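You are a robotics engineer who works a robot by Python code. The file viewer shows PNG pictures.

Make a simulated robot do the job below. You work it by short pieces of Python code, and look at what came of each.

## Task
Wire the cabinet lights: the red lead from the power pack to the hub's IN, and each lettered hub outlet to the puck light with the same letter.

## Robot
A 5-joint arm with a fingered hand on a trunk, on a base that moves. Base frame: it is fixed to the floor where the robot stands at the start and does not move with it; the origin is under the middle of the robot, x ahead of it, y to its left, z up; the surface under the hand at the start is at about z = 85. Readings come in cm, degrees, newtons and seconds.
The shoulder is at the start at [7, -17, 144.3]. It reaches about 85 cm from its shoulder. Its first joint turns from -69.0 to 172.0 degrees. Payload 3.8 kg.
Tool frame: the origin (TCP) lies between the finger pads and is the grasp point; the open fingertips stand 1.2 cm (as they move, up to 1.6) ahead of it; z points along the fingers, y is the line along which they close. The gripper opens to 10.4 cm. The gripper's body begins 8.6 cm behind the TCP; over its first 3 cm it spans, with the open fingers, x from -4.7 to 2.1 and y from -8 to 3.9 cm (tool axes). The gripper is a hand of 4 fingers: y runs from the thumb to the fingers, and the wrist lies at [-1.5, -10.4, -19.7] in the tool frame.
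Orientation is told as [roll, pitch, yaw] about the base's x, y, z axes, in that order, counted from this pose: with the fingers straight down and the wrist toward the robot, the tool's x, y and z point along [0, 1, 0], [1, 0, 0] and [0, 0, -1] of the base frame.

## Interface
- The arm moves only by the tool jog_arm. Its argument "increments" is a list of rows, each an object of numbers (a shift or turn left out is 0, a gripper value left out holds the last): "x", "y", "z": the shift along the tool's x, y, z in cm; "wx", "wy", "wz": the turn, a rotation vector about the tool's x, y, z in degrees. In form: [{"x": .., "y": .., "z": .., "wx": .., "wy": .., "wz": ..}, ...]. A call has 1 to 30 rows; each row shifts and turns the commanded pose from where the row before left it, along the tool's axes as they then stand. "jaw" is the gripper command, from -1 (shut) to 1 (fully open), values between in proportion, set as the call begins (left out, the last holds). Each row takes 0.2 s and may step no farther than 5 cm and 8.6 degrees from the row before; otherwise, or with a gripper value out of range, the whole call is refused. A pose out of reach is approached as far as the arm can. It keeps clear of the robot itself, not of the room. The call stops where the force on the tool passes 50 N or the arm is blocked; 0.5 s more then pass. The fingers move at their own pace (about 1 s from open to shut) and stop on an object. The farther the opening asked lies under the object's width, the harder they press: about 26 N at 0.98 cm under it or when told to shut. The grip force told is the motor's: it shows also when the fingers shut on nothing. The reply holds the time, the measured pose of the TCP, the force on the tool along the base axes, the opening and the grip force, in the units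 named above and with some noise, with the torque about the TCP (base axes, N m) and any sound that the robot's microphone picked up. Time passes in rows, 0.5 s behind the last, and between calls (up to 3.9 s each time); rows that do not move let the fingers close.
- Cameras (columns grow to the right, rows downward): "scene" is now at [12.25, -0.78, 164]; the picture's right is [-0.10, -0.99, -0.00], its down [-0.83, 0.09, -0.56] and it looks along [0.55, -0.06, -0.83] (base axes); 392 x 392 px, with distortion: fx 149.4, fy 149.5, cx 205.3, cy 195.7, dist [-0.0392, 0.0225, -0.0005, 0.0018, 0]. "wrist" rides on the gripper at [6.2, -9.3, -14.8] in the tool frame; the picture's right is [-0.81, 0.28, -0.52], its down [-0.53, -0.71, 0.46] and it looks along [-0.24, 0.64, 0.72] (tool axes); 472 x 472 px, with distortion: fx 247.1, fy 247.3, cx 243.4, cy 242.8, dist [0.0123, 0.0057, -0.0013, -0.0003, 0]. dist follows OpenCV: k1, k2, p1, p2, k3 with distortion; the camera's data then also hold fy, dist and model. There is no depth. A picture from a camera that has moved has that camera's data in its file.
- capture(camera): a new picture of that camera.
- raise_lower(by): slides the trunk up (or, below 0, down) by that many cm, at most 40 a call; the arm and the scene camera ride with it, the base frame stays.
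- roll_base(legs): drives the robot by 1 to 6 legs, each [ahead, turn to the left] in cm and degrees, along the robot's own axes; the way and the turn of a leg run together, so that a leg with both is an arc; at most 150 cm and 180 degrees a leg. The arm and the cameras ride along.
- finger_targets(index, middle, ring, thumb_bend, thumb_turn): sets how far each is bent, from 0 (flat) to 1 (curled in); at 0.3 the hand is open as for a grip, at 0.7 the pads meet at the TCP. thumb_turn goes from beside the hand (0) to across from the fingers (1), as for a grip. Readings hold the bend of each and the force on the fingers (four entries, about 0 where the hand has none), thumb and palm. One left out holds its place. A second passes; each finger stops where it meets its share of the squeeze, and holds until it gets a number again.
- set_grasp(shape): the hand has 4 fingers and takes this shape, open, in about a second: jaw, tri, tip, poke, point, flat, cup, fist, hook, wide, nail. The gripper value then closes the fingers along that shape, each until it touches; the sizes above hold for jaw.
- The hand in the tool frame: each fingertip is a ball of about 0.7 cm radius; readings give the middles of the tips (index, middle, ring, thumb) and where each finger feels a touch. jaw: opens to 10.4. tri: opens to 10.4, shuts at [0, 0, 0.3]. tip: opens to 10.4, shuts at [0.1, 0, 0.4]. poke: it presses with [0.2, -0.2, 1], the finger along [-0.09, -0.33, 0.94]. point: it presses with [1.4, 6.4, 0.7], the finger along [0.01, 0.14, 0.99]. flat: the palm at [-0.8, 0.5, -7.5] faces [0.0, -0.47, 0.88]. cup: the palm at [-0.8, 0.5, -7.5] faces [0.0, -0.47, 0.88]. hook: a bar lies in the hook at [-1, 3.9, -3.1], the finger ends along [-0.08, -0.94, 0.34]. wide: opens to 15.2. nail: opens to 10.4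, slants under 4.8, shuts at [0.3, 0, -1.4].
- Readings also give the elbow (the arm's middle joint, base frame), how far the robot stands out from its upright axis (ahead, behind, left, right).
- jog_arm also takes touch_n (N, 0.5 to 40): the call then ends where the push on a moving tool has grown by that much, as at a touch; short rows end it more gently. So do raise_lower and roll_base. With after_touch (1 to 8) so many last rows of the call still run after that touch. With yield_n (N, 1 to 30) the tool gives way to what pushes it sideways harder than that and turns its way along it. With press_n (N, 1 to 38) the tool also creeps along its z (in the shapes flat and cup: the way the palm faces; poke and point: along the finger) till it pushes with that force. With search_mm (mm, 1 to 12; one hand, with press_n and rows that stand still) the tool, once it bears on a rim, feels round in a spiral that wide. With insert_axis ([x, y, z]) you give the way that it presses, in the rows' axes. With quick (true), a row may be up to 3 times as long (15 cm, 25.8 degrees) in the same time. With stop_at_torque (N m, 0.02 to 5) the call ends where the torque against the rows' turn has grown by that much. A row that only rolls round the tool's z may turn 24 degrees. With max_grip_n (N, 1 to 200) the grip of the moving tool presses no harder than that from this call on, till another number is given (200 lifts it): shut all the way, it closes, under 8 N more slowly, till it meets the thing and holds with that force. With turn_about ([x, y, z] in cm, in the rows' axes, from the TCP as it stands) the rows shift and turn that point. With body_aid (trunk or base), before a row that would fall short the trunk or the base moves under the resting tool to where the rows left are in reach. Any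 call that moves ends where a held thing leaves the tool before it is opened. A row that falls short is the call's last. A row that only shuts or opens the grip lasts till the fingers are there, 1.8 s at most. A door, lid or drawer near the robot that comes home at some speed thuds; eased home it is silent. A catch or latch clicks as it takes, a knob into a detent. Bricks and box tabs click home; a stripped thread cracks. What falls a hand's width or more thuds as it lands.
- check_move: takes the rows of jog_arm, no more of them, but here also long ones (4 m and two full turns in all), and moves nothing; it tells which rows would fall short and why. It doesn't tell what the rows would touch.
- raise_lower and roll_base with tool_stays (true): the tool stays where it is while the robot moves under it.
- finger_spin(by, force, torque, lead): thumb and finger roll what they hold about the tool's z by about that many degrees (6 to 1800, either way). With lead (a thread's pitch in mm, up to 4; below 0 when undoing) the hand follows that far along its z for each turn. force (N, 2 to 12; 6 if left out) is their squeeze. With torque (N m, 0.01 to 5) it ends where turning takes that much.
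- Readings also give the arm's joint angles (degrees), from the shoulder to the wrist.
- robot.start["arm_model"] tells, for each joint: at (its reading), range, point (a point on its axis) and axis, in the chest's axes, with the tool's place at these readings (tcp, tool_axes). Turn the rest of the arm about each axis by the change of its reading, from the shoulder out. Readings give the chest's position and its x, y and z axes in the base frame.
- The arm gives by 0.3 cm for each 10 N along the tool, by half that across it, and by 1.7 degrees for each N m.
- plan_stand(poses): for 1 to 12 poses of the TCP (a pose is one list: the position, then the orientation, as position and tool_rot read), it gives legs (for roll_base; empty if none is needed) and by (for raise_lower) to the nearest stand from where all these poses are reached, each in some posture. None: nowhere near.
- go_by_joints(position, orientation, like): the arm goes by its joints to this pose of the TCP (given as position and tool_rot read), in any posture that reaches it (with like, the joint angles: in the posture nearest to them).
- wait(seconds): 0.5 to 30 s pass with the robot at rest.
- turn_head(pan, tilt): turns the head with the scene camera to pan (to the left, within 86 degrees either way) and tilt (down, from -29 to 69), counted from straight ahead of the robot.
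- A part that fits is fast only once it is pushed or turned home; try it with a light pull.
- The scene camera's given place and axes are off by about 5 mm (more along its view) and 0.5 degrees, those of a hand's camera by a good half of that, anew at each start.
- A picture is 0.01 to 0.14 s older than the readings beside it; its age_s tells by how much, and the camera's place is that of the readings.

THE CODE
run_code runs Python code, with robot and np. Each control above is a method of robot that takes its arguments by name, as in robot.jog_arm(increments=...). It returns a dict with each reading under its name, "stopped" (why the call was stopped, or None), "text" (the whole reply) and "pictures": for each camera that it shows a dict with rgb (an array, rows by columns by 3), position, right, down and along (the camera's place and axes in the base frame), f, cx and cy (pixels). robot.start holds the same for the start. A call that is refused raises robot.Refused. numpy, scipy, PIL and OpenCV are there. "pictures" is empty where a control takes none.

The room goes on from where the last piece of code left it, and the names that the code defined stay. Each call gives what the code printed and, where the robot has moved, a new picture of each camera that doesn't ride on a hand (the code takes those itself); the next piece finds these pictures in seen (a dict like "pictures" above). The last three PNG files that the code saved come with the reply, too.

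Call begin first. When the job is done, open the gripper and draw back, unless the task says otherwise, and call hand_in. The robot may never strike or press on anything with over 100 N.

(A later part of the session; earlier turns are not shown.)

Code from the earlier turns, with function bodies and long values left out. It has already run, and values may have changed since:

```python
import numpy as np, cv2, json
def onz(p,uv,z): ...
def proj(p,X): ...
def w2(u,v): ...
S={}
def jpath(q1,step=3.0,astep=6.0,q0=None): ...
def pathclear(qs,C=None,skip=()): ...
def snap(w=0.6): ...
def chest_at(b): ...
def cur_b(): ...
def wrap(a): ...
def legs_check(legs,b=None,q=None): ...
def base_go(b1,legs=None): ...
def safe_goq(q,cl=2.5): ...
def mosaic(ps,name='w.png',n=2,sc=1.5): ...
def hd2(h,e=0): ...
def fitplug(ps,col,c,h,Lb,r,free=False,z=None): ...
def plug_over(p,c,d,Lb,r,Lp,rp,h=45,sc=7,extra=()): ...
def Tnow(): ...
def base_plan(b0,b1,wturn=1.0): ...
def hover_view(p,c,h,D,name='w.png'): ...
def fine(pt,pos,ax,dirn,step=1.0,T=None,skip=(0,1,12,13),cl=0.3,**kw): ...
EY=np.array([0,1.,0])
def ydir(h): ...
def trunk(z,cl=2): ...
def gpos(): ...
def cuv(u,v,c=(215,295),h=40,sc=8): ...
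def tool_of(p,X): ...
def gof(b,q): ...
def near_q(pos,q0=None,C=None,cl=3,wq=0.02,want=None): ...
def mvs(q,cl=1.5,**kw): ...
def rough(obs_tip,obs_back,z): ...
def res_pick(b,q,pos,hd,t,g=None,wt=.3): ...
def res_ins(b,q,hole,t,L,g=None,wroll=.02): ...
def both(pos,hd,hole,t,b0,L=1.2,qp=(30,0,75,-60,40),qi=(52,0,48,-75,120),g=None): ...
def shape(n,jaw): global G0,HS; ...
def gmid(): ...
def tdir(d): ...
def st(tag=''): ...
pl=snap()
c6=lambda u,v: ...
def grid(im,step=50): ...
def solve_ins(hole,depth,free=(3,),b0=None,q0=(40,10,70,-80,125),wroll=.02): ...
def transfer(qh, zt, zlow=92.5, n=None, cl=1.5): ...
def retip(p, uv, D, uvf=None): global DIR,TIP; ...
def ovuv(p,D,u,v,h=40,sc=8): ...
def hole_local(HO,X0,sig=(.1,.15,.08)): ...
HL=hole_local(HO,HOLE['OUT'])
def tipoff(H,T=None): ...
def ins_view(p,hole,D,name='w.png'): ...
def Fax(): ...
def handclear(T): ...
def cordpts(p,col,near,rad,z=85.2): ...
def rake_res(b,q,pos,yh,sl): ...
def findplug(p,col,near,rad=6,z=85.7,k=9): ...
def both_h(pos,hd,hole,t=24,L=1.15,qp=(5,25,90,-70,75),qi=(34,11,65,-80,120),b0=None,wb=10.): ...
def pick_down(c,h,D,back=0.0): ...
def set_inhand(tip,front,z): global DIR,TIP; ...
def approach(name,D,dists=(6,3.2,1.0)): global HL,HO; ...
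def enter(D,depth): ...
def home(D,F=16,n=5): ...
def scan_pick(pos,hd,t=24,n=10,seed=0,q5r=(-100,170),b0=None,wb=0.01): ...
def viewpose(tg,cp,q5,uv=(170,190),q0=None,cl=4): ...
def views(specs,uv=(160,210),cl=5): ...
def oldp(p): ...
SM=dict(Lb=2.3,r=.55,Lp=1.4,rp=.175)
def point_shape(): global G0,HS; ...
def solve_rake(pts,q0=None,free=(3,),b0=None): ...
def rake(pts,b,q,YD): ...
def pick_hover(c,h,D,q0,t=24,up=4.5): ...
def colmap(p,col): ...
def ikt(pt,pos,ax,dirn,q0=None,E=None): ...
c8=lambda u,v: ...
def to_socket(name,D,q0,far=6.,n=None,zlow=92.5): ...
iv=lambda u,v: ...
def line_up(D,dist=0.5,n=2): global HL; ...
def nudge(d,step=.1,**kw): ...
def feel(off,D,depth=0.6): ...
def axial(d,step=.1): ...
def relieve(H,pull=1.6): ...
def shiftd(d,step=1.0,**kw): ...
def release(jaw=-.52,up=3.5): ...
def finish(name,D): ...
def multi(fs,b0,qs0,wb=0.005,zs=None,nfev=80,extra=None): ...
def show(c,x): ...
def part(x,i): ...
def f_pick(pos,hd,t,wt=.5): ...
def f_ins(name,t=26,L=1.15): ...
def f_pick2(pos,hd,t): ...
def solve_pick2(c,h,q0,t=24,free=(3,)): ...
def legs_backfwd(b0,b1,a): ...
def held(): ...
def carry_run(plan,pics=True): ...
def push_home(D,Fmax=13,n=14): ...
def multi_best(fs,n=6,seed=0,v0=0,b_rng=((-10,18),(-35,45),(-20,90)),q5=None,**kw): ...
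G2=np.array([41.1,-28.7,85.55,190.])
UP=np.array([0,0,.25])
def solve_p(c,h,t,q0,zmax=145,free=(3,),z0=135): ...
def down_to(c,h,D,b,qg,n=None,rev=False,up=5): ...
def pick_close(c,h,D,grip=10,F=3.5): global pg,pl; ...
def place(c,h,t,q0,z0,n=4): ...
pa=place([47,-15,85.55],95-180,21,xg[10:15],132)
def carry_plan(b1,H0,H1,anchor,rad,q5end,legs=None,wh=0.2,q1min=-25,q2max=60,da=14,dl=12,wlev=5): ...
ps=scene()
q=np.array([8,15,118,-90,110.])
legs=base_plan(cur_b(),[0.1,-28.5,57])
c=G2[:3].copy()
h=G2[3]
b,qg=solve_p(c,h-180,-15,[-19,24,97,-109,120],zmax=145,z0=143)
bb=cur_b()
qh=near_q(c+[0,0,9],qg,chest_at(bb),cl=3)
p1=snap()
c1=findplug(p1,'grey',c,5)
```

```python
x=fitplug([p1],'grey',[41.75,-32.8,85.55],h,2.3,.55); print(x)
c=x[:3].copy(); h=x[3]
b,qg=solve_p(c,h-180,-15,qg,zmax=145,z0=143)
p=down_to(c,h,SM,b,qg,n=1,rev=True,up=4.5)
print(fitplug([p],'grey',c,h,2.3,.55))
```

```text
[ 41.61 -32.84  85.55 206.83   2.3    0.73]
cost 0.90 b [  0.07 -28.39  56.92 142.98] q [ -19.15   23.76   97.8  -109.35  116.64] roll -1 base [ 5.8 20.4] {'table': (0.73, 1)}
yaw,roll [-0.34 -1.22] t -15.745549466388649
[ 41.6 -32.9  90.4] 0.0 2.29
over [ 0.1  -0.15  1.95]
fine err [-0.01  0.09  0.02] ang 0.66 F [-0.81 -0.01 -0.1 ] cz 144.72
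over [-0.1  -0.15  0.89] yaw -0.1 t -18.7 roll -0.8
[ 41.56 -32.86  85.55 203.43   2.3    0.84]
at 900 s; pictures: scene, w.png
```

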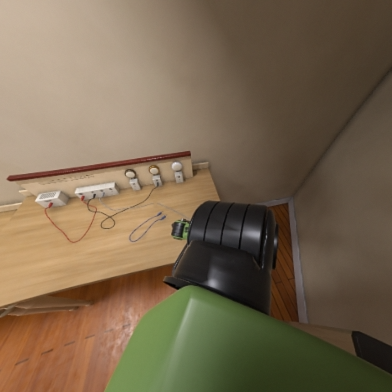

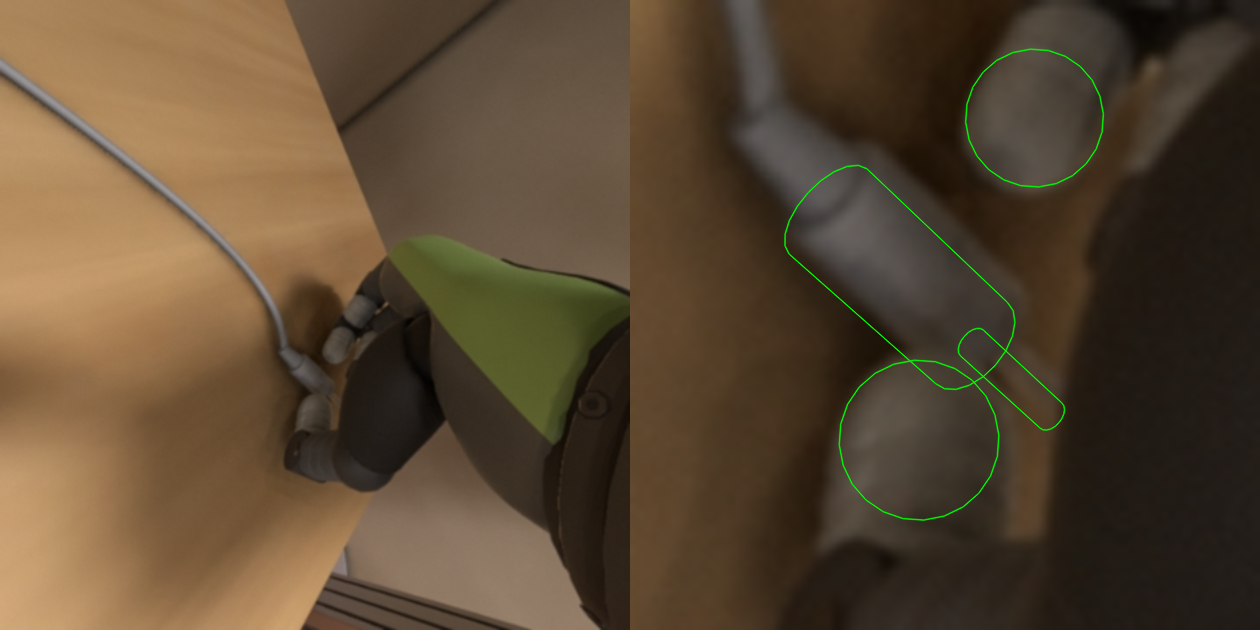

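```python
pick_close(c,h,SM)
```

```text
>> stopped: the force on the tool changed by as much as was asked; the commanded pose is now the measured one
down t 901.4 open 2.21 ff [0.9, 0.0, 0.0, 0.1, 0.0, 0.0] touch [[0.58, 1.46, -0.63], None, None, None] tips [0.26, 1.79, -1.24] [0.25, -1.92, -1.48] F [ 1.03 -0.16  0.6 ]
height 0.26306920422601365
shut t 904.6 open 0.79 ff [8.7, 0.0, 0.0, 0.0, 4.2, 0.1] touch [[0.36, 0.78, -0.99], None, None, [0.31, -0.67, -1.39]] tips [0.42, 1.07, -1.39] [0.27, -1.28, -1.54] F [ 0.25 -0.66  3.13]
[-0.05  0.06  0.29]
lifted t 908.7 open 0.67 ff [3.9, 0.0, 0.1, 0.0, 3.7, 0.0] touch [[0.29, 0.47, -1.12], None, None, [0.27, -0.76, -1.47]] tips [0.41, 0.83, -1.36] [0.27, -1.28, -1.54] F [ 0.41  0.07 -0.3 ]
at 909 s; pictures: scene, w.png
```

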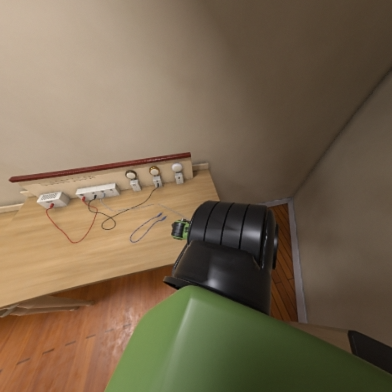

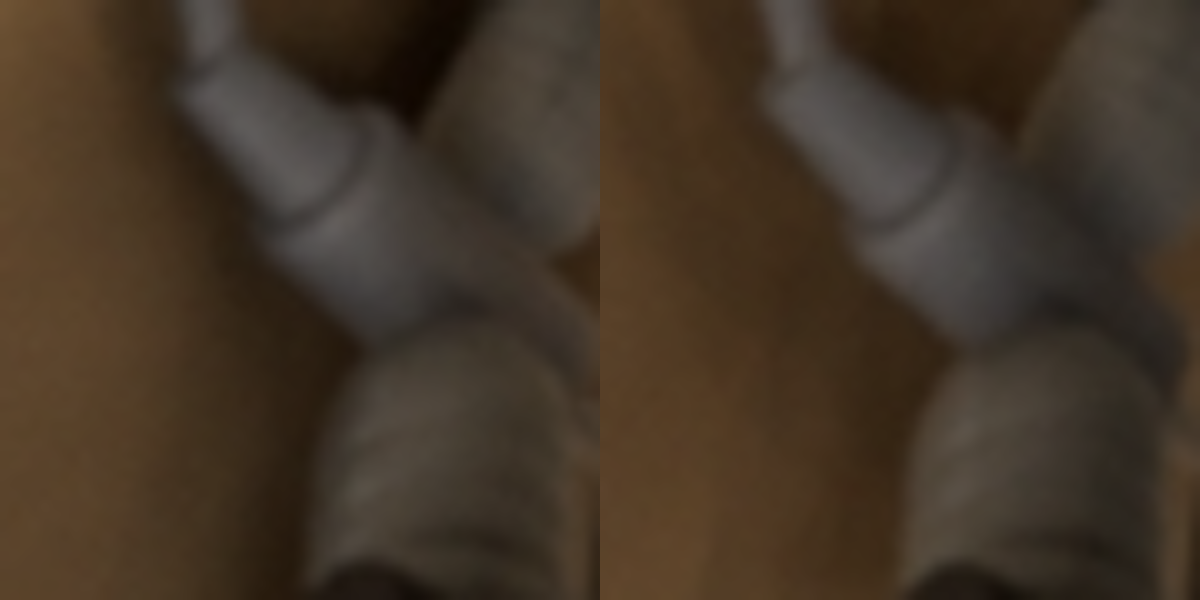

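```python
for cc,hh,tt in [((58,-33),135,-18),((58,-31),135,-18),((57,-31),130,-18),((58,-30),140,-18),((60,-30),135,-18),((58,-29),145,-18)]:
    print(cc,hh); solve_p(np.array([*cc,85.55]),hh,tt,[-33.5,47,86,-25,43],zmax=146,z0=143)
```

```text
(58, -33) 135
cost 0.00 b [  0.13 -28.43  56.92 146.  ] q [-28.54  41.56  78.87 -22.16  35.56] roll -0 base [ 5.7 20.3] {'table': (0.78, 1)}
yaw,roll [ 0.   -0.01] t -17.88709631661734
(58, -31) 135
cost 0.00 b [  0.13 -28.43  56.92 136.26] q [-41.41  59.7  101.48 -36.55  56.12] roll 0 base [ 5.7 20.3] {'table': (0.78, 1)}
yaw,roll [0. 0.] t -18.010552107585085
(57, -31) 130
cost 0.08 b [  0.13 -28.43  56.92 137.25] q [-39.4   55.66 101.82 -40.63  56.09] roll -0 base [ 5.7 20.3] {'table': (0.77, 1)}
yaw,roll [ 0.   -0.25] t -17.03516989572204
(58, -30) 140
cost 0.00 b [  0.13 -28.43  56.92 134.71] q [-44.1   64.65 103.64 -34.21  57.82] roll 0 base [ 5.7 20.3] {'table': (0.78, 1)}
yaw,roll [0. 0.] t -18.00375186622539
(60, -30) 135
cost 0.30 b [  0.13 -28.43  56.92 146.05] q [-21.76  38.85  76.33 -25.79  29.38] roll 0 base [ 5.7 20.3] {'table': (0.77, 1)}
yaw,roll [-0.09  0.22] t -20.449803367029055
(58, -29) 145
cost 0.01 b [  0.13 -28.43  56.92 133.75] q [-45.61  68.08 104.5  -31.21  57.71] roll 0 base [ 5.7 20.3] {'table': (0.78, 1)}
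yaw,roll [0. 0.] t -18.002011928553436
at 909 s; pictures: none, as the robot has not moved
```

```python
bb,qq=solve_p(np.array([58,-33,85.55]),135,-17,[-30,44,82,-23,39],z0=144.5)
assert bb[3]>142
pa=place([58,-33,85.55],135,-17,[-30,44,82,-23,39],144.5,n=5)
p=snap(); mosaic([pa,p])
```

```text
cost 0.00 b [  0.13 -28.43  56.92 140.65] q [-37.36  51.67  91.57 -28.3   48.04] roll 0 base [ 5.7 20.3] {'table': (0.78, 1)}
yaw,roll [-0.  0.] t -17.01035097402898
Traceback (most recent call last):
  File "code147", line 2, in <module>
    assert bb[3]>142
           ^^^^^^^^^
AssertionError
at 909 s; pictures: none, as the robot has not moved
```

```python
pa=place([58,-33,85.55],135,-17,[-30,44,82,-23,39],144.5,n=5)
p=snap(); mosaic([pa,p])
```

```text
cost 0.00 b [  0.13 -28.43  56.92 140.65] q [-37.36  51.67  91.57 -28.3   48.04] roll 0 base [ 5.7 20.3] {'table': (0.78, 1)}
yaw,roll [-0.  0.] t -17.01035097402898
[ 45.3 -32.8  89.8] 3.7 0.66
[ 48.4 -32.9  89.8] 3.8 0.66
[ 51.9 -32.8  89.7] 3.7 0.66
[ 54.9 -32.8  89.8] 3.6 0.66
[ 57.9 -32.9  88.8] 3.5 0.66
  >> stopped: the force on the tool changed by as much as was asked; the commanded pose is now the measured one
  >> stopped: the force on the tool changed by as much as was asked; the commanded pose is now the measured one
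set t 924.5 open 0.71 ff [4.6, 0.0, 0.0, 0.0, 5.0, 0.1] touch [[0.27, 0.37, -1.18], None, None, [0.24, -0.82, -1.4]] tips [0.41, 0.83, -1.36] [0.27, -1.28, -1.54] F [-0.05 -0.41  0.9 ]
[ 57.95 -32.98  85.84]
open t 926.5 open 2.19 ff [1.6, 0.0, 0.0, 0.0, 0.0, 0.0] touch [[0.54, 1.36, -0.7], None, None, None] tips [0.29, 1.81, -1.43] [0.29, -1.88, -1.51] F [-0.37 -0.13  1.13]
at 930 s; pictures: scene, w.png
```

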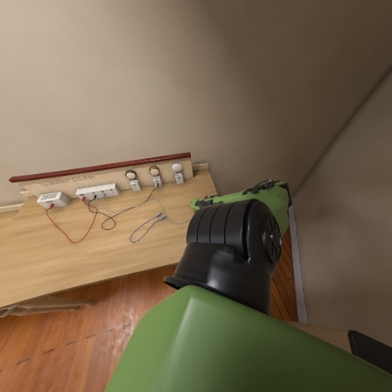

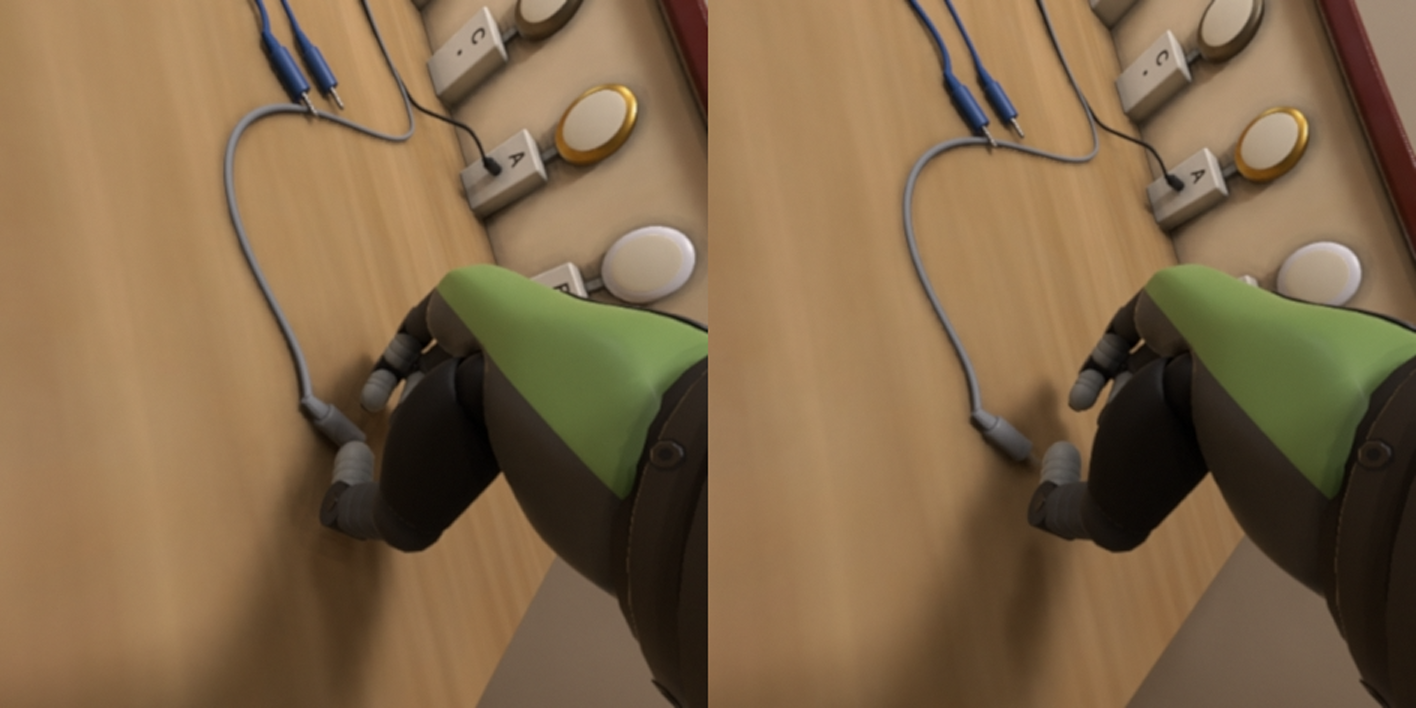

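```python
x=fitplug([pa,p],'grey',[58,-33,85.55],-45,2.3,.55); print(x); G2=x[:4].copy()
mosaic([plug_over(k,x[:3],hd2(x[3]),2.3,.55,1.4,.175) for k in (pa,p)],'w.png',2,1)
cst,X=multi([f_pick(G2[:3]+UP,G2[3],24),f_ins('lB')],[16.9,9.4,13.6],[[-8.6,37,96,-109,155],[29,27.5,51,-62,106]],zs=[133,137.7]); show(cst,X)
```

```text
[ 57.94 -33.1   85.55 -45.6    2.3    0.82]
cost 0.19 b [ 23.    18.54  -0.34 127.88] q [  -4.87   41.34  101.17 -109.    142.28] roll -0 base [20.6 11.2] {'table': (0.6, 8)}
cost 0.19 b [ 23.    18.54  -0.34 132.14] q [ 30.5   24.12  62.75 -69.85  93.24] roll -14 base [20.6 11.2] {'board': (2.63, 20), 'rail': (1.83, 20), 'lB': (0.75, 1)}
at 930 s; pictures: w.png
```

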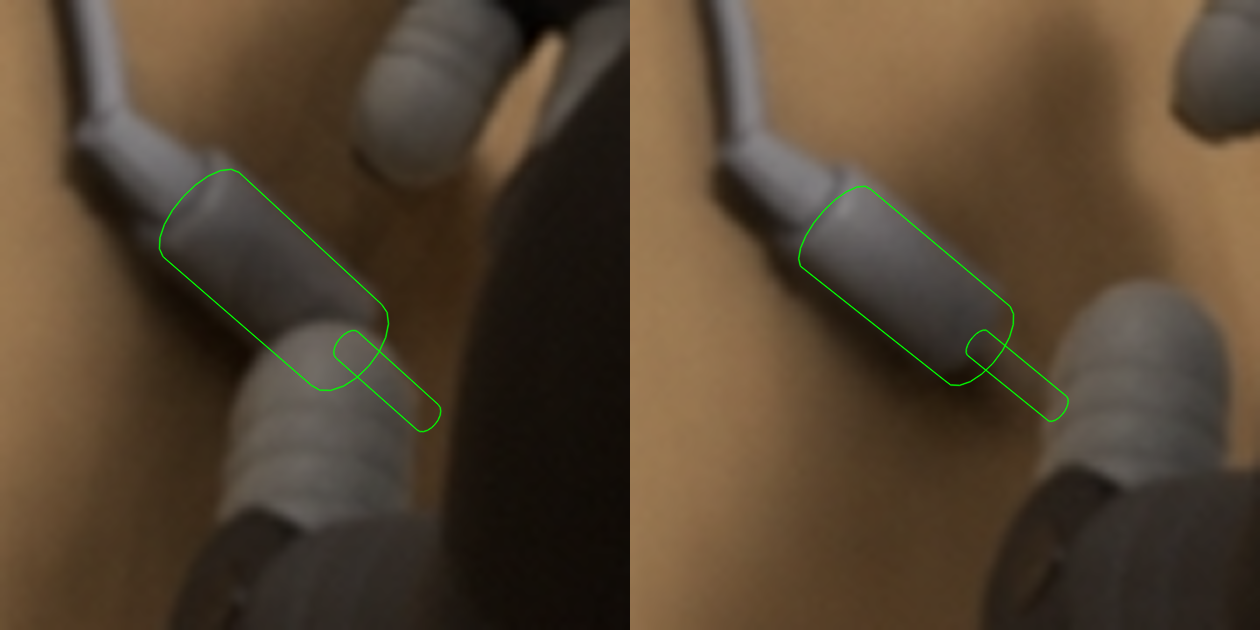

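```python
for b0 in ([16.9,9.4,13.6],[19,12,8],[18,14,5]):
    cst,X=multi([f_pick(G2[:3]+UP,G2[3],24),f_ins('lB')],b0,[[-8.6,37,96,-109,155],[29,27.5,51,-62,106]],zs=[133,137.7],wb=0.1); show(cst,X)
```

```text
cost 0.20 b [ 16.94   9.39  13.53 133.39] q [  -8.29   37.26   95.05 -109.    155.33] roll -0 base [21.6 13.6] {'table': (0.6, 8)}
cost 0.20 b [ 16.94   9.39  13.53 137.02] q [ 28.6   27.75  52.94 -63.8  105.78] roll -16 base [21.6 13.6] {'board': (2.63, 20), 'rail': (1.83, 20), 'lB': (0.75, 1)}
cost 0.20 b [ 19.32  12.72   8.54 131.62] q [  -8.17   38.84   98.   -109.    151.27] roll -0 base [23.9 12.6] {'table': (0.61, 8)}
cost 0.20 b [ 19.32  12.72   8.54 135.24] q [ 28.07  26.68  58.51 -66.85 101.7 ] roll -15 base [23.9 12.6] {'board': (2.63, 20), 'rail': (1.83, 20), 'lB': (0.75, 1)}
cost 0.21 b [ 18.66  15.21   6.04 129.78] q [  -4.2    40.03   96.53 -109.    146.73] roll -0 base [25.2 13.9] {'table': (0.61, 8)}
cost 0.21 b [ 18.66  15.21   6.04 132.92] q [ 32.92  26.3   55.48 -67.18  97.45] roll -15 base [25.2 13.9] {'board': (2.63, 20), 'rail': (1.83, 20), 'lB': (0.75, 1)}
at 930 s; pictures: none, as the robot has not moved
```

```python
trunk(147); mvs(near_q(gpos()+[0,0,8],cl=3),cl=1.5)
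q=np.array([8,15,118,-90,110.]); print(pathclear(jpath(q))); safe_goq(q); trunk(145)
B1=[18.66,15.21,6.04]; legs=base_plan(cur_b(),B1); print(np.round(legs,1),legs_check(legs))
base_go(None,legs=legs)
```

```text
(14.3, 8.9)
[[  0.    0. ]
 [  0.   19. ]
 [ 44.1   0. ]
 [  0.  -69.9]
 [  8.    0. ]] (array([ 5.84,  7.32, 13.53]), array([ 18.66,  15.21,   6.04, 145.38]))
legs [[0.0, 19.0], [44.1, 0.0], [0.0, -69.9], [8.0, 0.0]] clear [ 5.84  7.32 13.53]
b [ 18.55  15.21   6.24 145.39] None
at 944 s; pictures: scene
```

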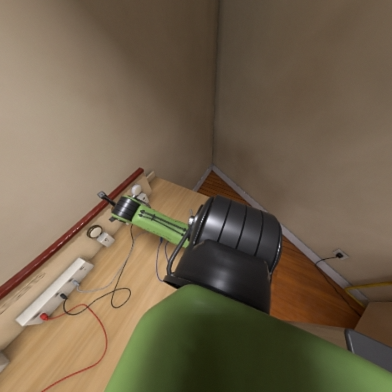

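```python
c=G2[:3].copy(); h=G2[3]
b,qg=solve_p(c,h,24,[-4.2,40,96.5,-109,146.7],z0=130)
print(pathclear(jpath(qg)),gof(cur_b(),qg)); safe_goq(qg); trunk(b[3]+7); p1=snap()
x=fitplug([p1],'grey',c,h,2.3,.55); print(x)
mosaic([cv2.resize(p1['rgb'],(630,630)),plug_over(p1,x[:3],hd2(x[3]),2.3,.55,1.4,.175)],'w.png',2,1)
```

```text
cost 0.01 b [ 18.55  15.21   6.24 130.  ] q [  -4.23   39.98   96.02 -108.62  146.91] roll -0 base [25.2 14. ] {'table': (0.61, 8)}
yaw,roll [ 0. -0.] t 23.98727606900756
(13.58, 8.9) [ 57.94 -33.1  101.19]
[ 57.9  -33.05  85.55 -45.27   2.3    0.91]
at 947 s; pictures: scene, w.png
```

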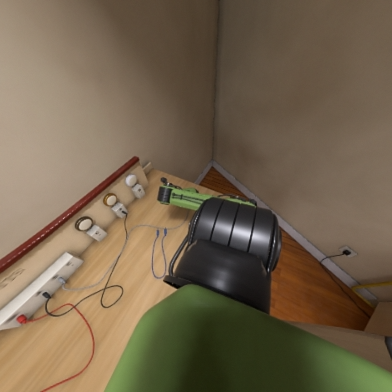

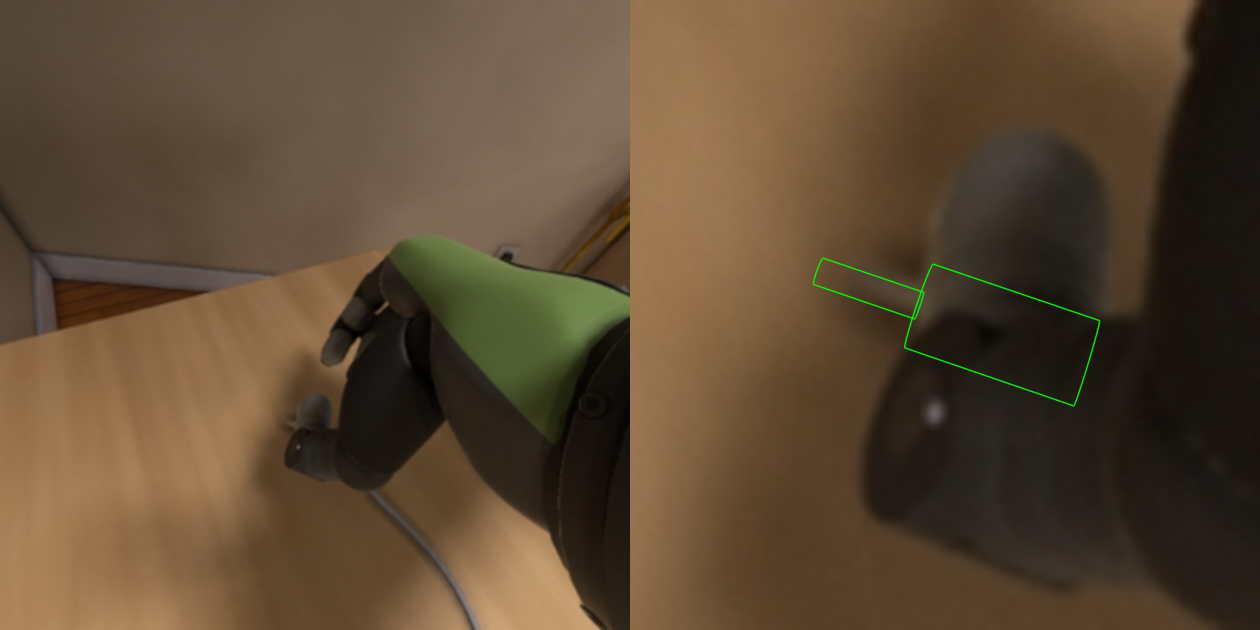

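```python
p=down_to(c,h,SM,b,qg,n=1,up=4)
```

```text
[ 58.2 -33.1  89.8] 0.1 1.98
over [0.34 0.04 2.13]
fine err [ 0.05 -0.   -0.09] ang 0.19 F [0.42 0.66 0.  ] cz 131.88
over [-0.09 -0.05  0.91] yaw -0.3 t 24.5 roll 0.1
at 953 s; pictures: scene, w.png
```

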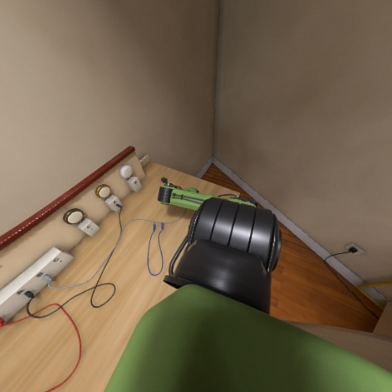

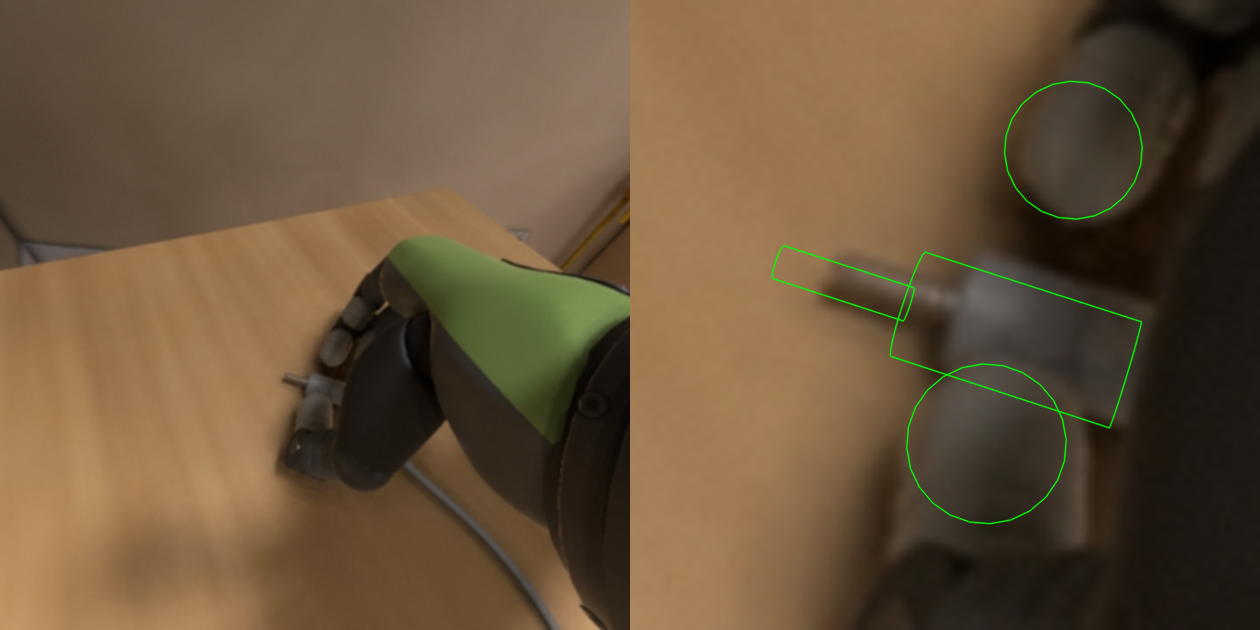

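```python
def hov_fix(p,c,h,tip,front,D=SM):
    ctr=np.round(proj(p,c+hd2(h)*D['Lp']/2)).astype(int)
    t=onz(p,cuv(tip[0]-630,tip[1],ctr,45,7),85.55); f=onz(p,cuv(front[0]-630,front[1],ctr,45,7),85.55); d=t-f
    h2=np.degrees(np.arctan2(d[1],d[0])); print('len',np.linalg.norm(d),'h',h2)
    hh=h+0.4*wrap(h2-h); return (t+f)/2-hd2(hh)*(D['Lb']+D['Lp'])/2,hh
def rehover(c,h,D=SM,rev=False):
    g=gmid(); T=Tnow(); e=(T@np.r_[g,1])[:3]-c
    fine(g,np.r_[c[:2],c[2]+max(e[2],1.0)],EY,T[:3,1]*.5+ydir(h+180*rev)*.5,step=.4,cl=.1); p=snap(); pl_=p['T'][:3,:3].T@hd2(h+180*rev)
    print('over',(p['T']@np.r_[g,1])[:3]-c,'yaw %.1f t %.1f roll %.1f'%(57*pl_[1],np.degrees(np.arctan2(pl_[2],pl_[0])),57*p['T'][2,1])); hover_view(p,c,h,D); return p
c,h=hov_fix(p,c,h,(826,274),(958,305)); print(c,h)
p=rehover(c,h)
```

```text
len 1.3826398664684267 h -40.249866005939765
[ 57.48 -32.87  85.55] -43.462794780781444
fine err [ 0.05  0.   -0.07] ang 1.20 F [ 0.72 -0.11 -0.8 ] cz 130.69
over [0.02 0.01 0.92] yaw -1.1 t 24.8 roll -0.0
at 954 s; pictures: scene, w.png
```

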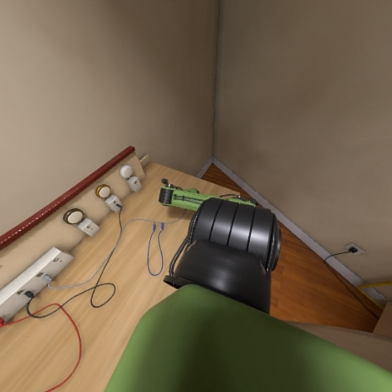

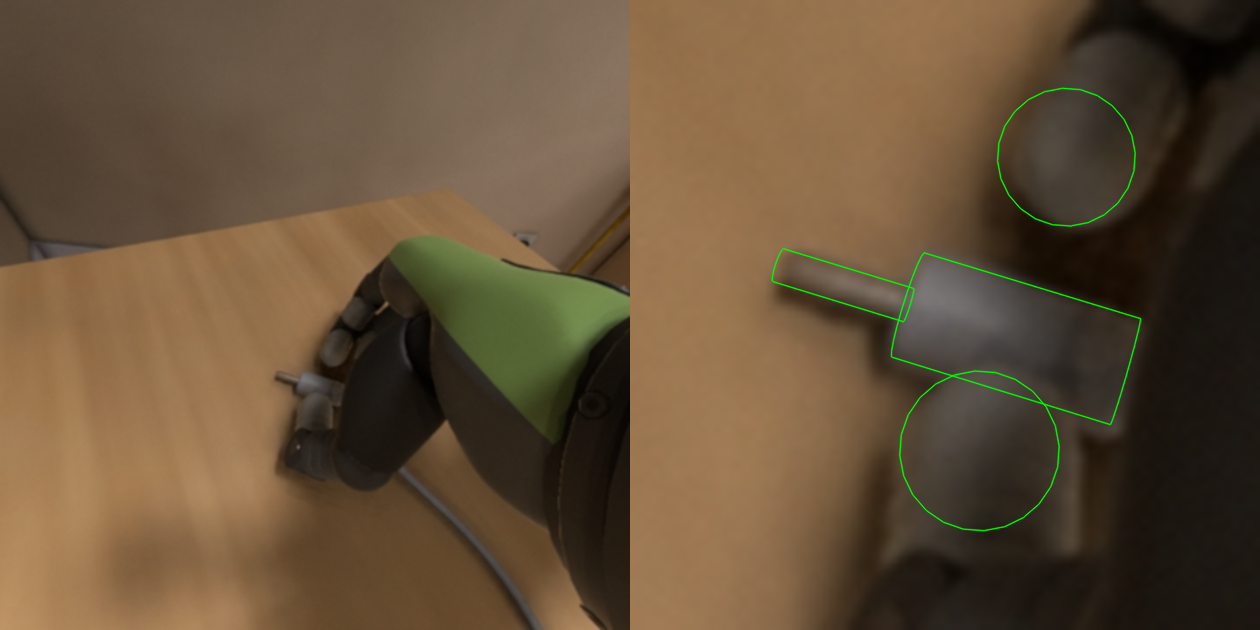

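```python
pick_close(c,h,SM)
```

```text
>> stopped: the force on the tool changed by as much as was asked; the commanded pose is now the measured one
down t 955.9 open 2.15 ff [0.1, 0.0, 0.0, 0.0, 0.5, 0.0] touch [None, None, None, [-0.17, -2.1, -0.69]] tips [0.31, 1.82, -1.44] [0.31, -1.85, -1.49] F [ 0.04 -0.3   0.4 ]
height 0.37101512593825703
shut t 958.3 open 0.77 ff [6.4, 0.1, 0.0, 0.0, 4.4, 0.0] touch [[0.14, 0.63, -1.11], None, None, [0.38, -0.67, -1.47]] tips [0.29, 0.95, -1.41] [0.33, -1.26, -1.52] F [-0.06  0.02  3.73]
[0.07 0.12 0.25]
lifted t 961.9 open 0.54 ff [4.6, 0.1, 0.0, 0.0, 4.5, 0.0] touch [[0.33, 0.42, -1.22], None, None, [0.22, -0.83, -1.3]] tips [0.27, 0.83, -1.32] [0.32, -1.28, -1.52] F [ 0.01 -0.05 -0.43]
at 962 s; pictures: scene, w.png
```

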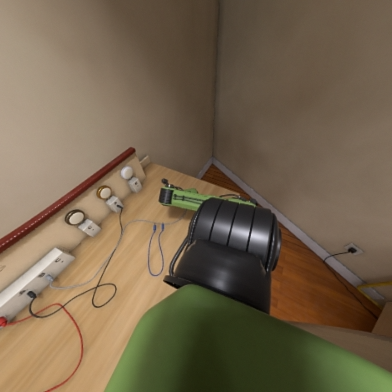

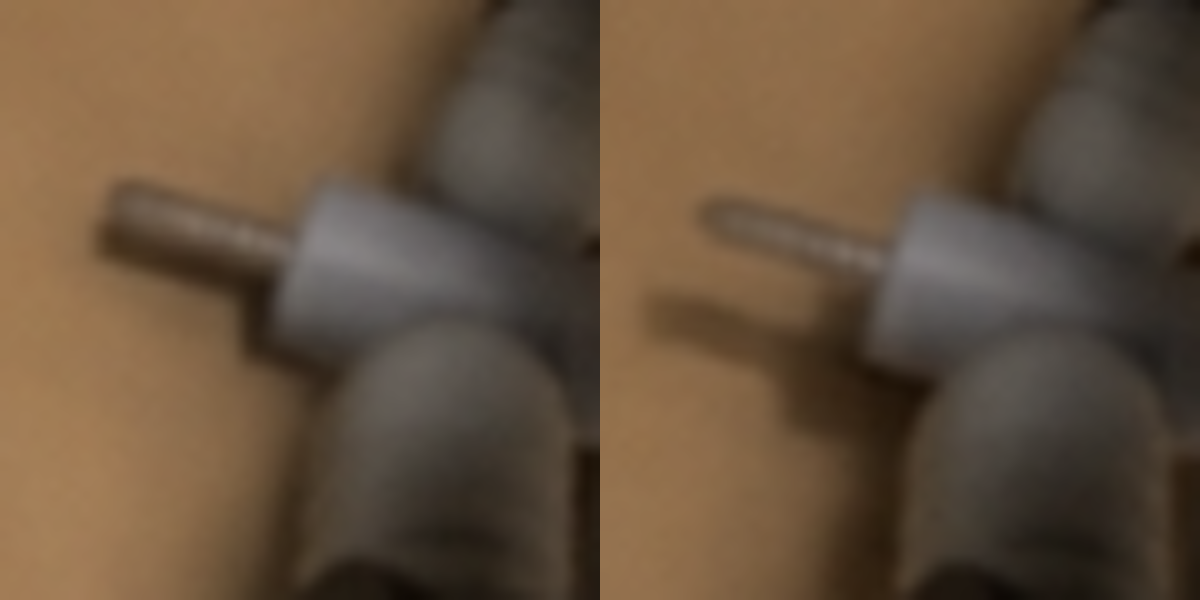

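```python
set_inhand((110,202),(299,256),85.55); retip(pl,c8(103,216),SM,c8(292,268))
to_socket('lB',SM,[32.9,26.3,55.5,-67,97.5],n=5)
p=approach('lB',SM,(5.5,3,1.1))
```

```text
tip [ 2.54 -0.17 -0.12] front [ 1.3  -0.12 -0.69] len 1.37 dir [ 0.91 -0.04  0.42]
tip moved [-0.01 -0.09  0.05] len 1.36 dir [ 0.9  -0.05  0.43]
cost 2.63 b [ 18.82  15.22   6.24 140.59] q [ 41.29  24.06  27.   -49.3   98.17] roll -19 base [25.1 13.7] {'board': (2.16, 20), 'rail': (1.32, 20), 'lB': (0.66, 13)}
[ 61.6 -31.4  92.4] 4.5 0.54
[ 65.9 -30.   92.1] 4.5 0.54
[ 70.  -28.4  92.6] 4.5 0.54
[ 74.  -26.9  92.1] 4.4 0.54
[ 78.  -25.2  91.8] 4.3 0.53
fine err [-0.03 -0.11 -0.06] ang 0.35 F [0.59 0.08 0.4 ] cz 140.77
5.5 [-0.71  0.98] [-5.5  -0.09 -0.02]
fine err [-0.02  0.11  0.05] ang 0.31 F [-0.3  -0.04 -0.2 ] cz 140.77
3 [0.17 1.14] [-3.03  0.13  0.09]
fine err [ 0.02 -0.07  0.01] ang 0.17 F [-0.01  0.1   0.1 ] cz 140.77
1.1 [-1.54  2.03] [-1.05 -0.05  0.08]
hole [ 86.67 -25.12  89.06] [ 0.01  0.1  -0.01] [-0.06  0.57 -1.4   0.32  1.54 -1.1   0.12  0.67 -0.19]
 t 977.6 open 0.53 ff [4.3, 0.0, 0.0, 0.1, 3.9, 0.0] touch [[0.28, 0.37, -1.24], None, None, [0.23, -0.8, -1.25]] tips [0.43, 0.76, -1.2] [0.32, -1.28, -1.52] F [ 0.05  0.19 -0.15]
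at 978 s; pictures: scene, w.png
```

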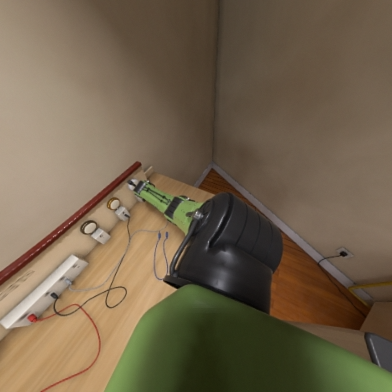

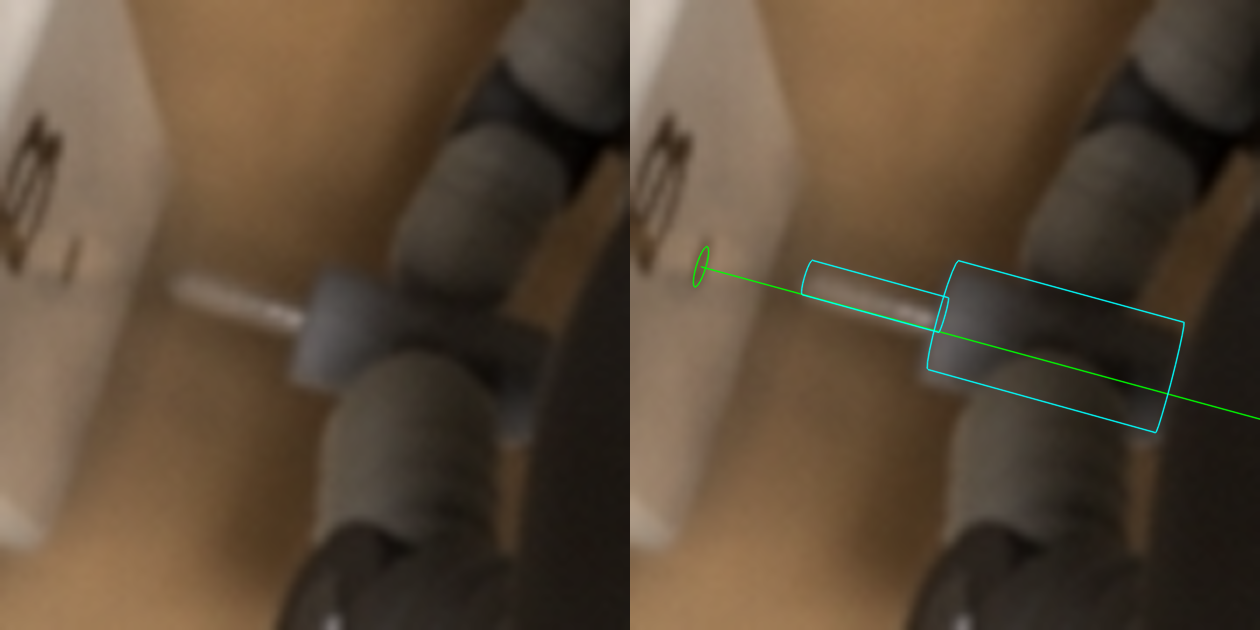

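```python
retip(p,iv(171,285),SM,iv(305,323)); p,off=line_up(SM,dist=.55); print(off,tipoff(HL),S['q'])
```

```text
tip moved [ 0.01 -0.08  0.05] len 1.38 dir [ 0.91 -0.04  0.42]
fine err [ 0.02 -0.03 -0.02] ang 0.08 F [-0.36 -0.35 -0.3 ] cz 140.77
seen [0.13 1.23] tip-hole [-0.53 -0.1  -0.02]
fine err [ 0.08 -0.02  0.02] ang 0.11 F [-0.52  0.13 -0.3 ] cz 140.77
seen [-0.28  1.88] tip-hole [-0.51 -0.15 -0.01]
[-0.51 -0.15 -0.01] [-0.53 -0.03 -0.04] [ 33.4  24.7  40.3 -55.2 100. ]
at 980 s; pictures: scene, w.png
```

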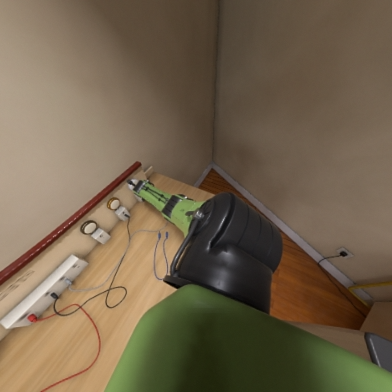

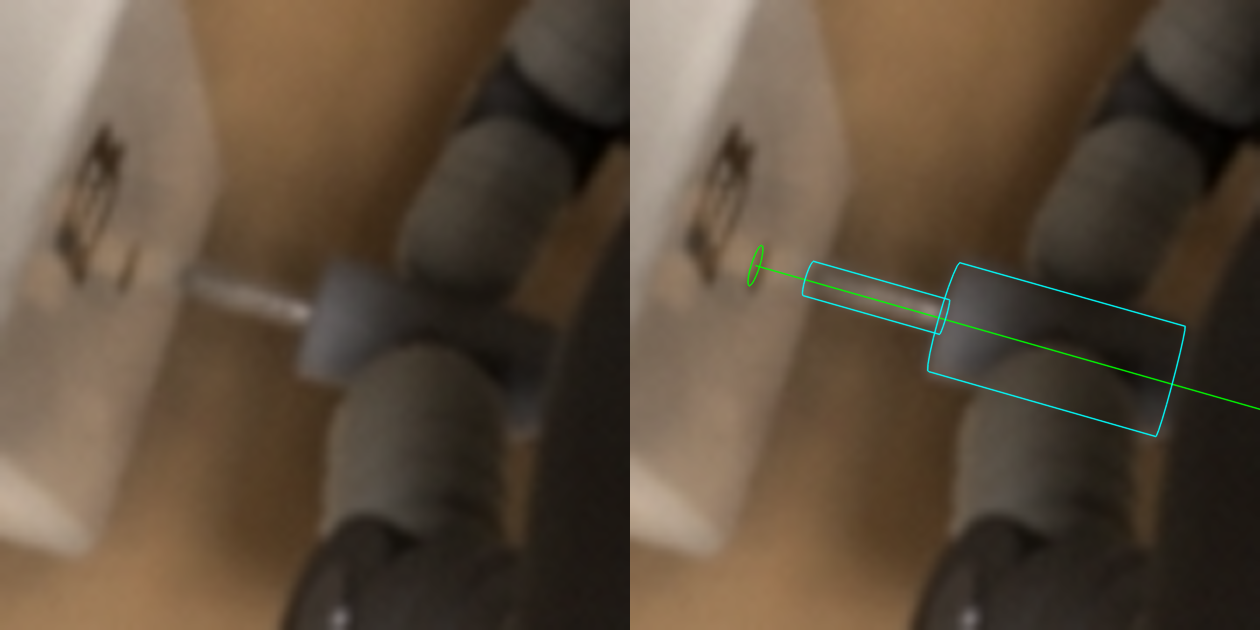

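```python
off=np.array([-0.53,-0.05,-0.03]); p=feel(off,SM)
```

```text
>> stopped in row 12: the force on the tool changed by as much as was asked; the commanded pose now lies on the row's line, as far along as the tool got
STOPPED stopped in row 12: the force on the tool changed by as much as was asked; the commanded pose now lies on the row's line, as far along as the tool got
 t 984.3 open 0.4 ff [7.0, 0.0, 0.1, 0.0, 5.7, 0.0] touch [[0.34, 0.34, -1.07], None, None, [0.23, -0.78, -1.28]] tips [0.35, 0.79, -1.26] [0.25, -1.33, -1.38] F [-0.78 -0.28 -0.46]
advance [0.42 0.02 0.09]
at 984 s; pictures: scene, w.png
```

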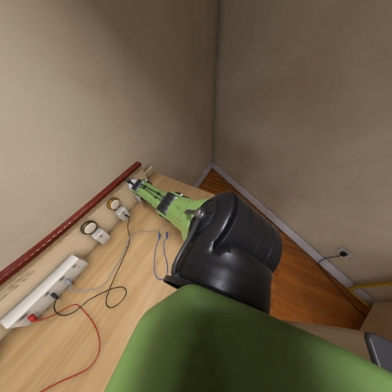

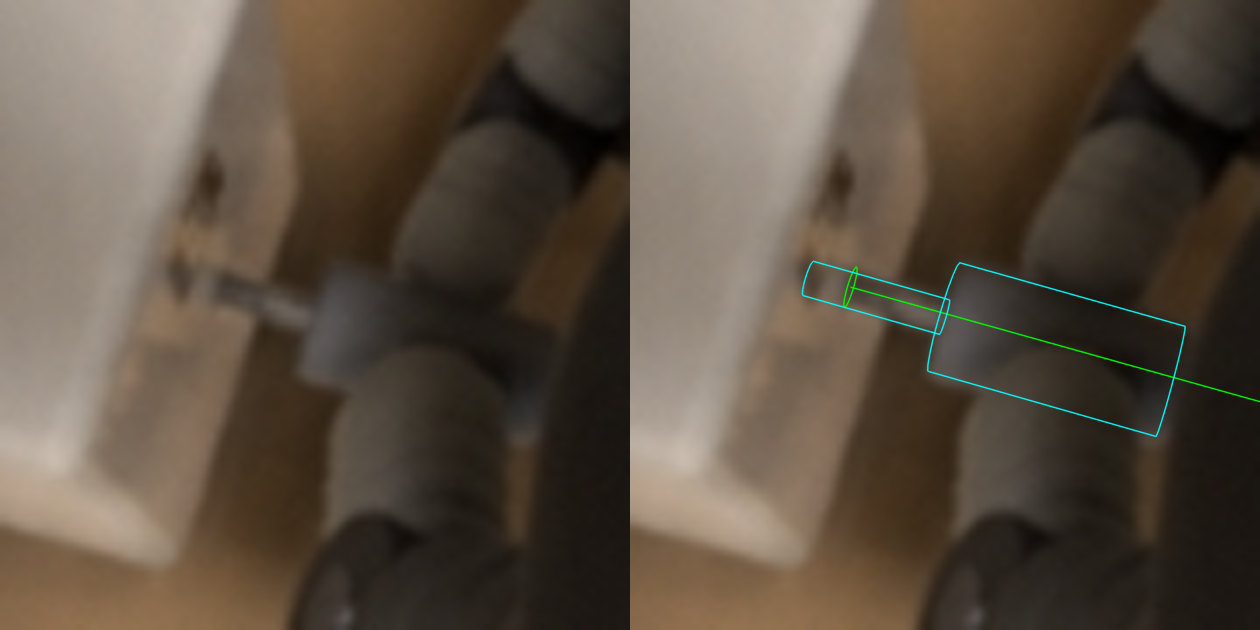

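```python
print(push_home(SM)); print(S['q'])
```

```text
tip [ 0.47 -0.03  0.01] F [-2.59  0.39 -0.45] open 0.38 22.4 [[0.52, 0.48, -0.95], [0.43, -0.71, -0.97]]
tip [0.79 0.02 0.03] F [-3.06  0.31 -1.05] open 0.36 22.8 [[0.32, 0.43, -1.16], [0.34, -0.74, -1.07]]
tip [ 0.89 -0.01 -0.09] F [-6.14  1.24  0.74] open 0.36 23.2 [[0.34, 0.42, -1.1], [0.47, -0.68, -0.97]]
tip [ 0.9   0.04 -0.08] F [-6.87  0.63 -0.61] open 0.36 23.9 [[0.26, 0.42, -1.09], [0.39, -0.64, -1.08]]
tip [ 1.07  0.03 -0.03] F [-9.43  0.16  0.3 ] open 0.35 24.8 [[0.3, 0.44, -1.16], [0.37, -0.7, -1.04]]
tip [ 1.15  0.03 -0.01] F [-10.96   1.07   1.41] open 0.35 24.8 [[0.31, 0.37, -1.14], [0.36, -0.72, -0.95]]
  >> heard: snap
tip [ 1.54  0.03 -0.04] F [-8.41  1.83  0.79] open 0.35 24.4 [[0.41, 0.31, -1.07], [0.33, -0.74, -0.96]]
tip [ 1.54 -0.02 -0.04] F [-7.31  0.37  0.27] open 0.35 24.9 [[0.32, 0.34, -1.05], [0.35, -0.68, -1.07]]
tip [ 1.6   0.05 -0.01] F [-11.13   1.19   2.36] open 0.37 23.6 [[0.29, 0.39, -1.16], [0.45, -0.69, -0.97]]
tip [ 1.6   0.05 -0.02] F [-12.56   1.13   0.29] open 0.37 24.1 [[0.3, 0.39, -1.08], [0.38, -0.7, -0.98]]
tip [ 1.59  0.02 -0.02] F [-13.78   1.17   2.21] open 0.37 24.3 [[0.31, 0.43, -1.28], [0.41, -0.71, -0.91]]
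True
[ 47.3  23.9  15.  -42.9  96.3]
at 996 s; pictures: scene, w.png
```

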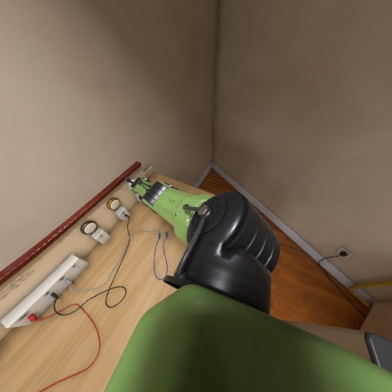

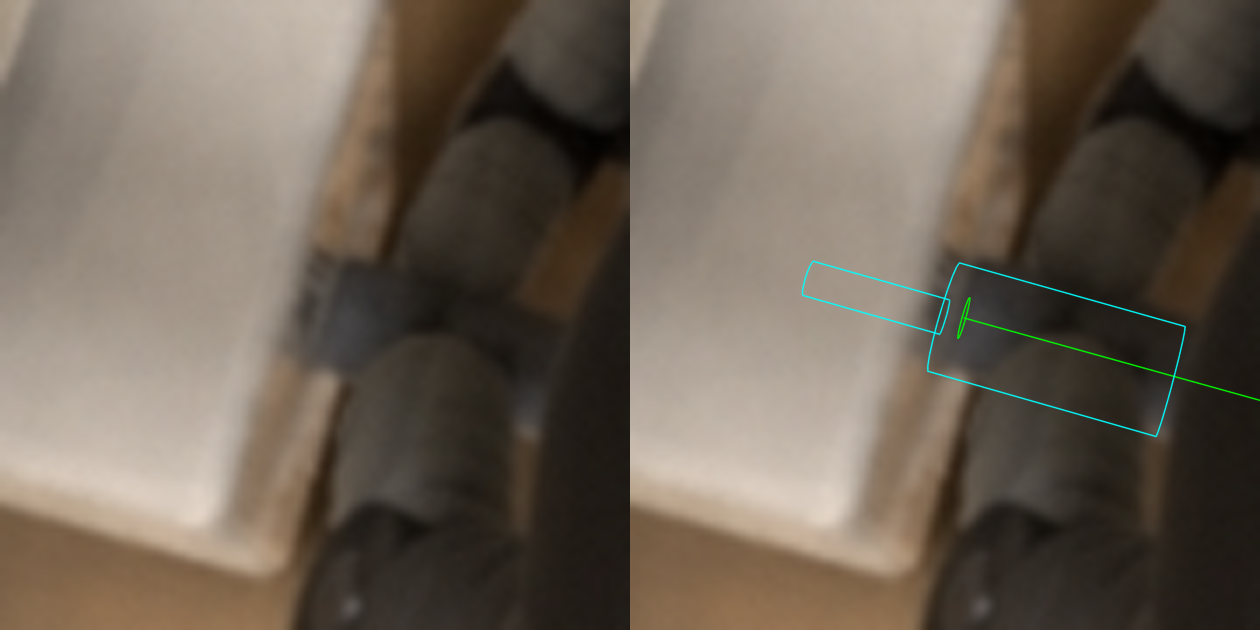

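```python
p=finish('lB',SM)
```

```text
F -13.2 [ 1.59  0.02 -0.02] | F -9.0 [ 1.51  0.07 -0.  ] | F -2.6 [1.51 0.11 0.08] | F -1.2 [1.43 0.12 0.04] | F 0.1 [1.42 0.15 0.06] | F 1.4 [ 1.36  0.12 -0.02] | F 1.4 [ 1.36  0.13 -0.02]
open t 1005.3 open 2.26 ff [0.1, 0.1, 0.0, 0.0, 0.0, 0.0] touch None tips [0.15, 1.87, -1.39] [0.16, -1.85, -1.57] F [ 0.29 -0.65 -0.38]
fine err [ 0.15 -0.02 -0.12] ang 0.22 F [ 0.05 -0.4  -0.4 ] cz 140.65
away t 1007.2 open 2.26 ff [0.0, 0.0, 0.0, 0.0, 0.1, 0.1] touch None tips [0.15, 1.87, -1.39] [0.16, -1.85, -1.57] F [ 0.05 -0.4  -0.4 ]
fine err [-0.09  0.02  0.18] ang 0.32 F [-0.28 -0.14 -0.7 ] cz 140.65
at 1010 s; pictures: scene, w.png
```

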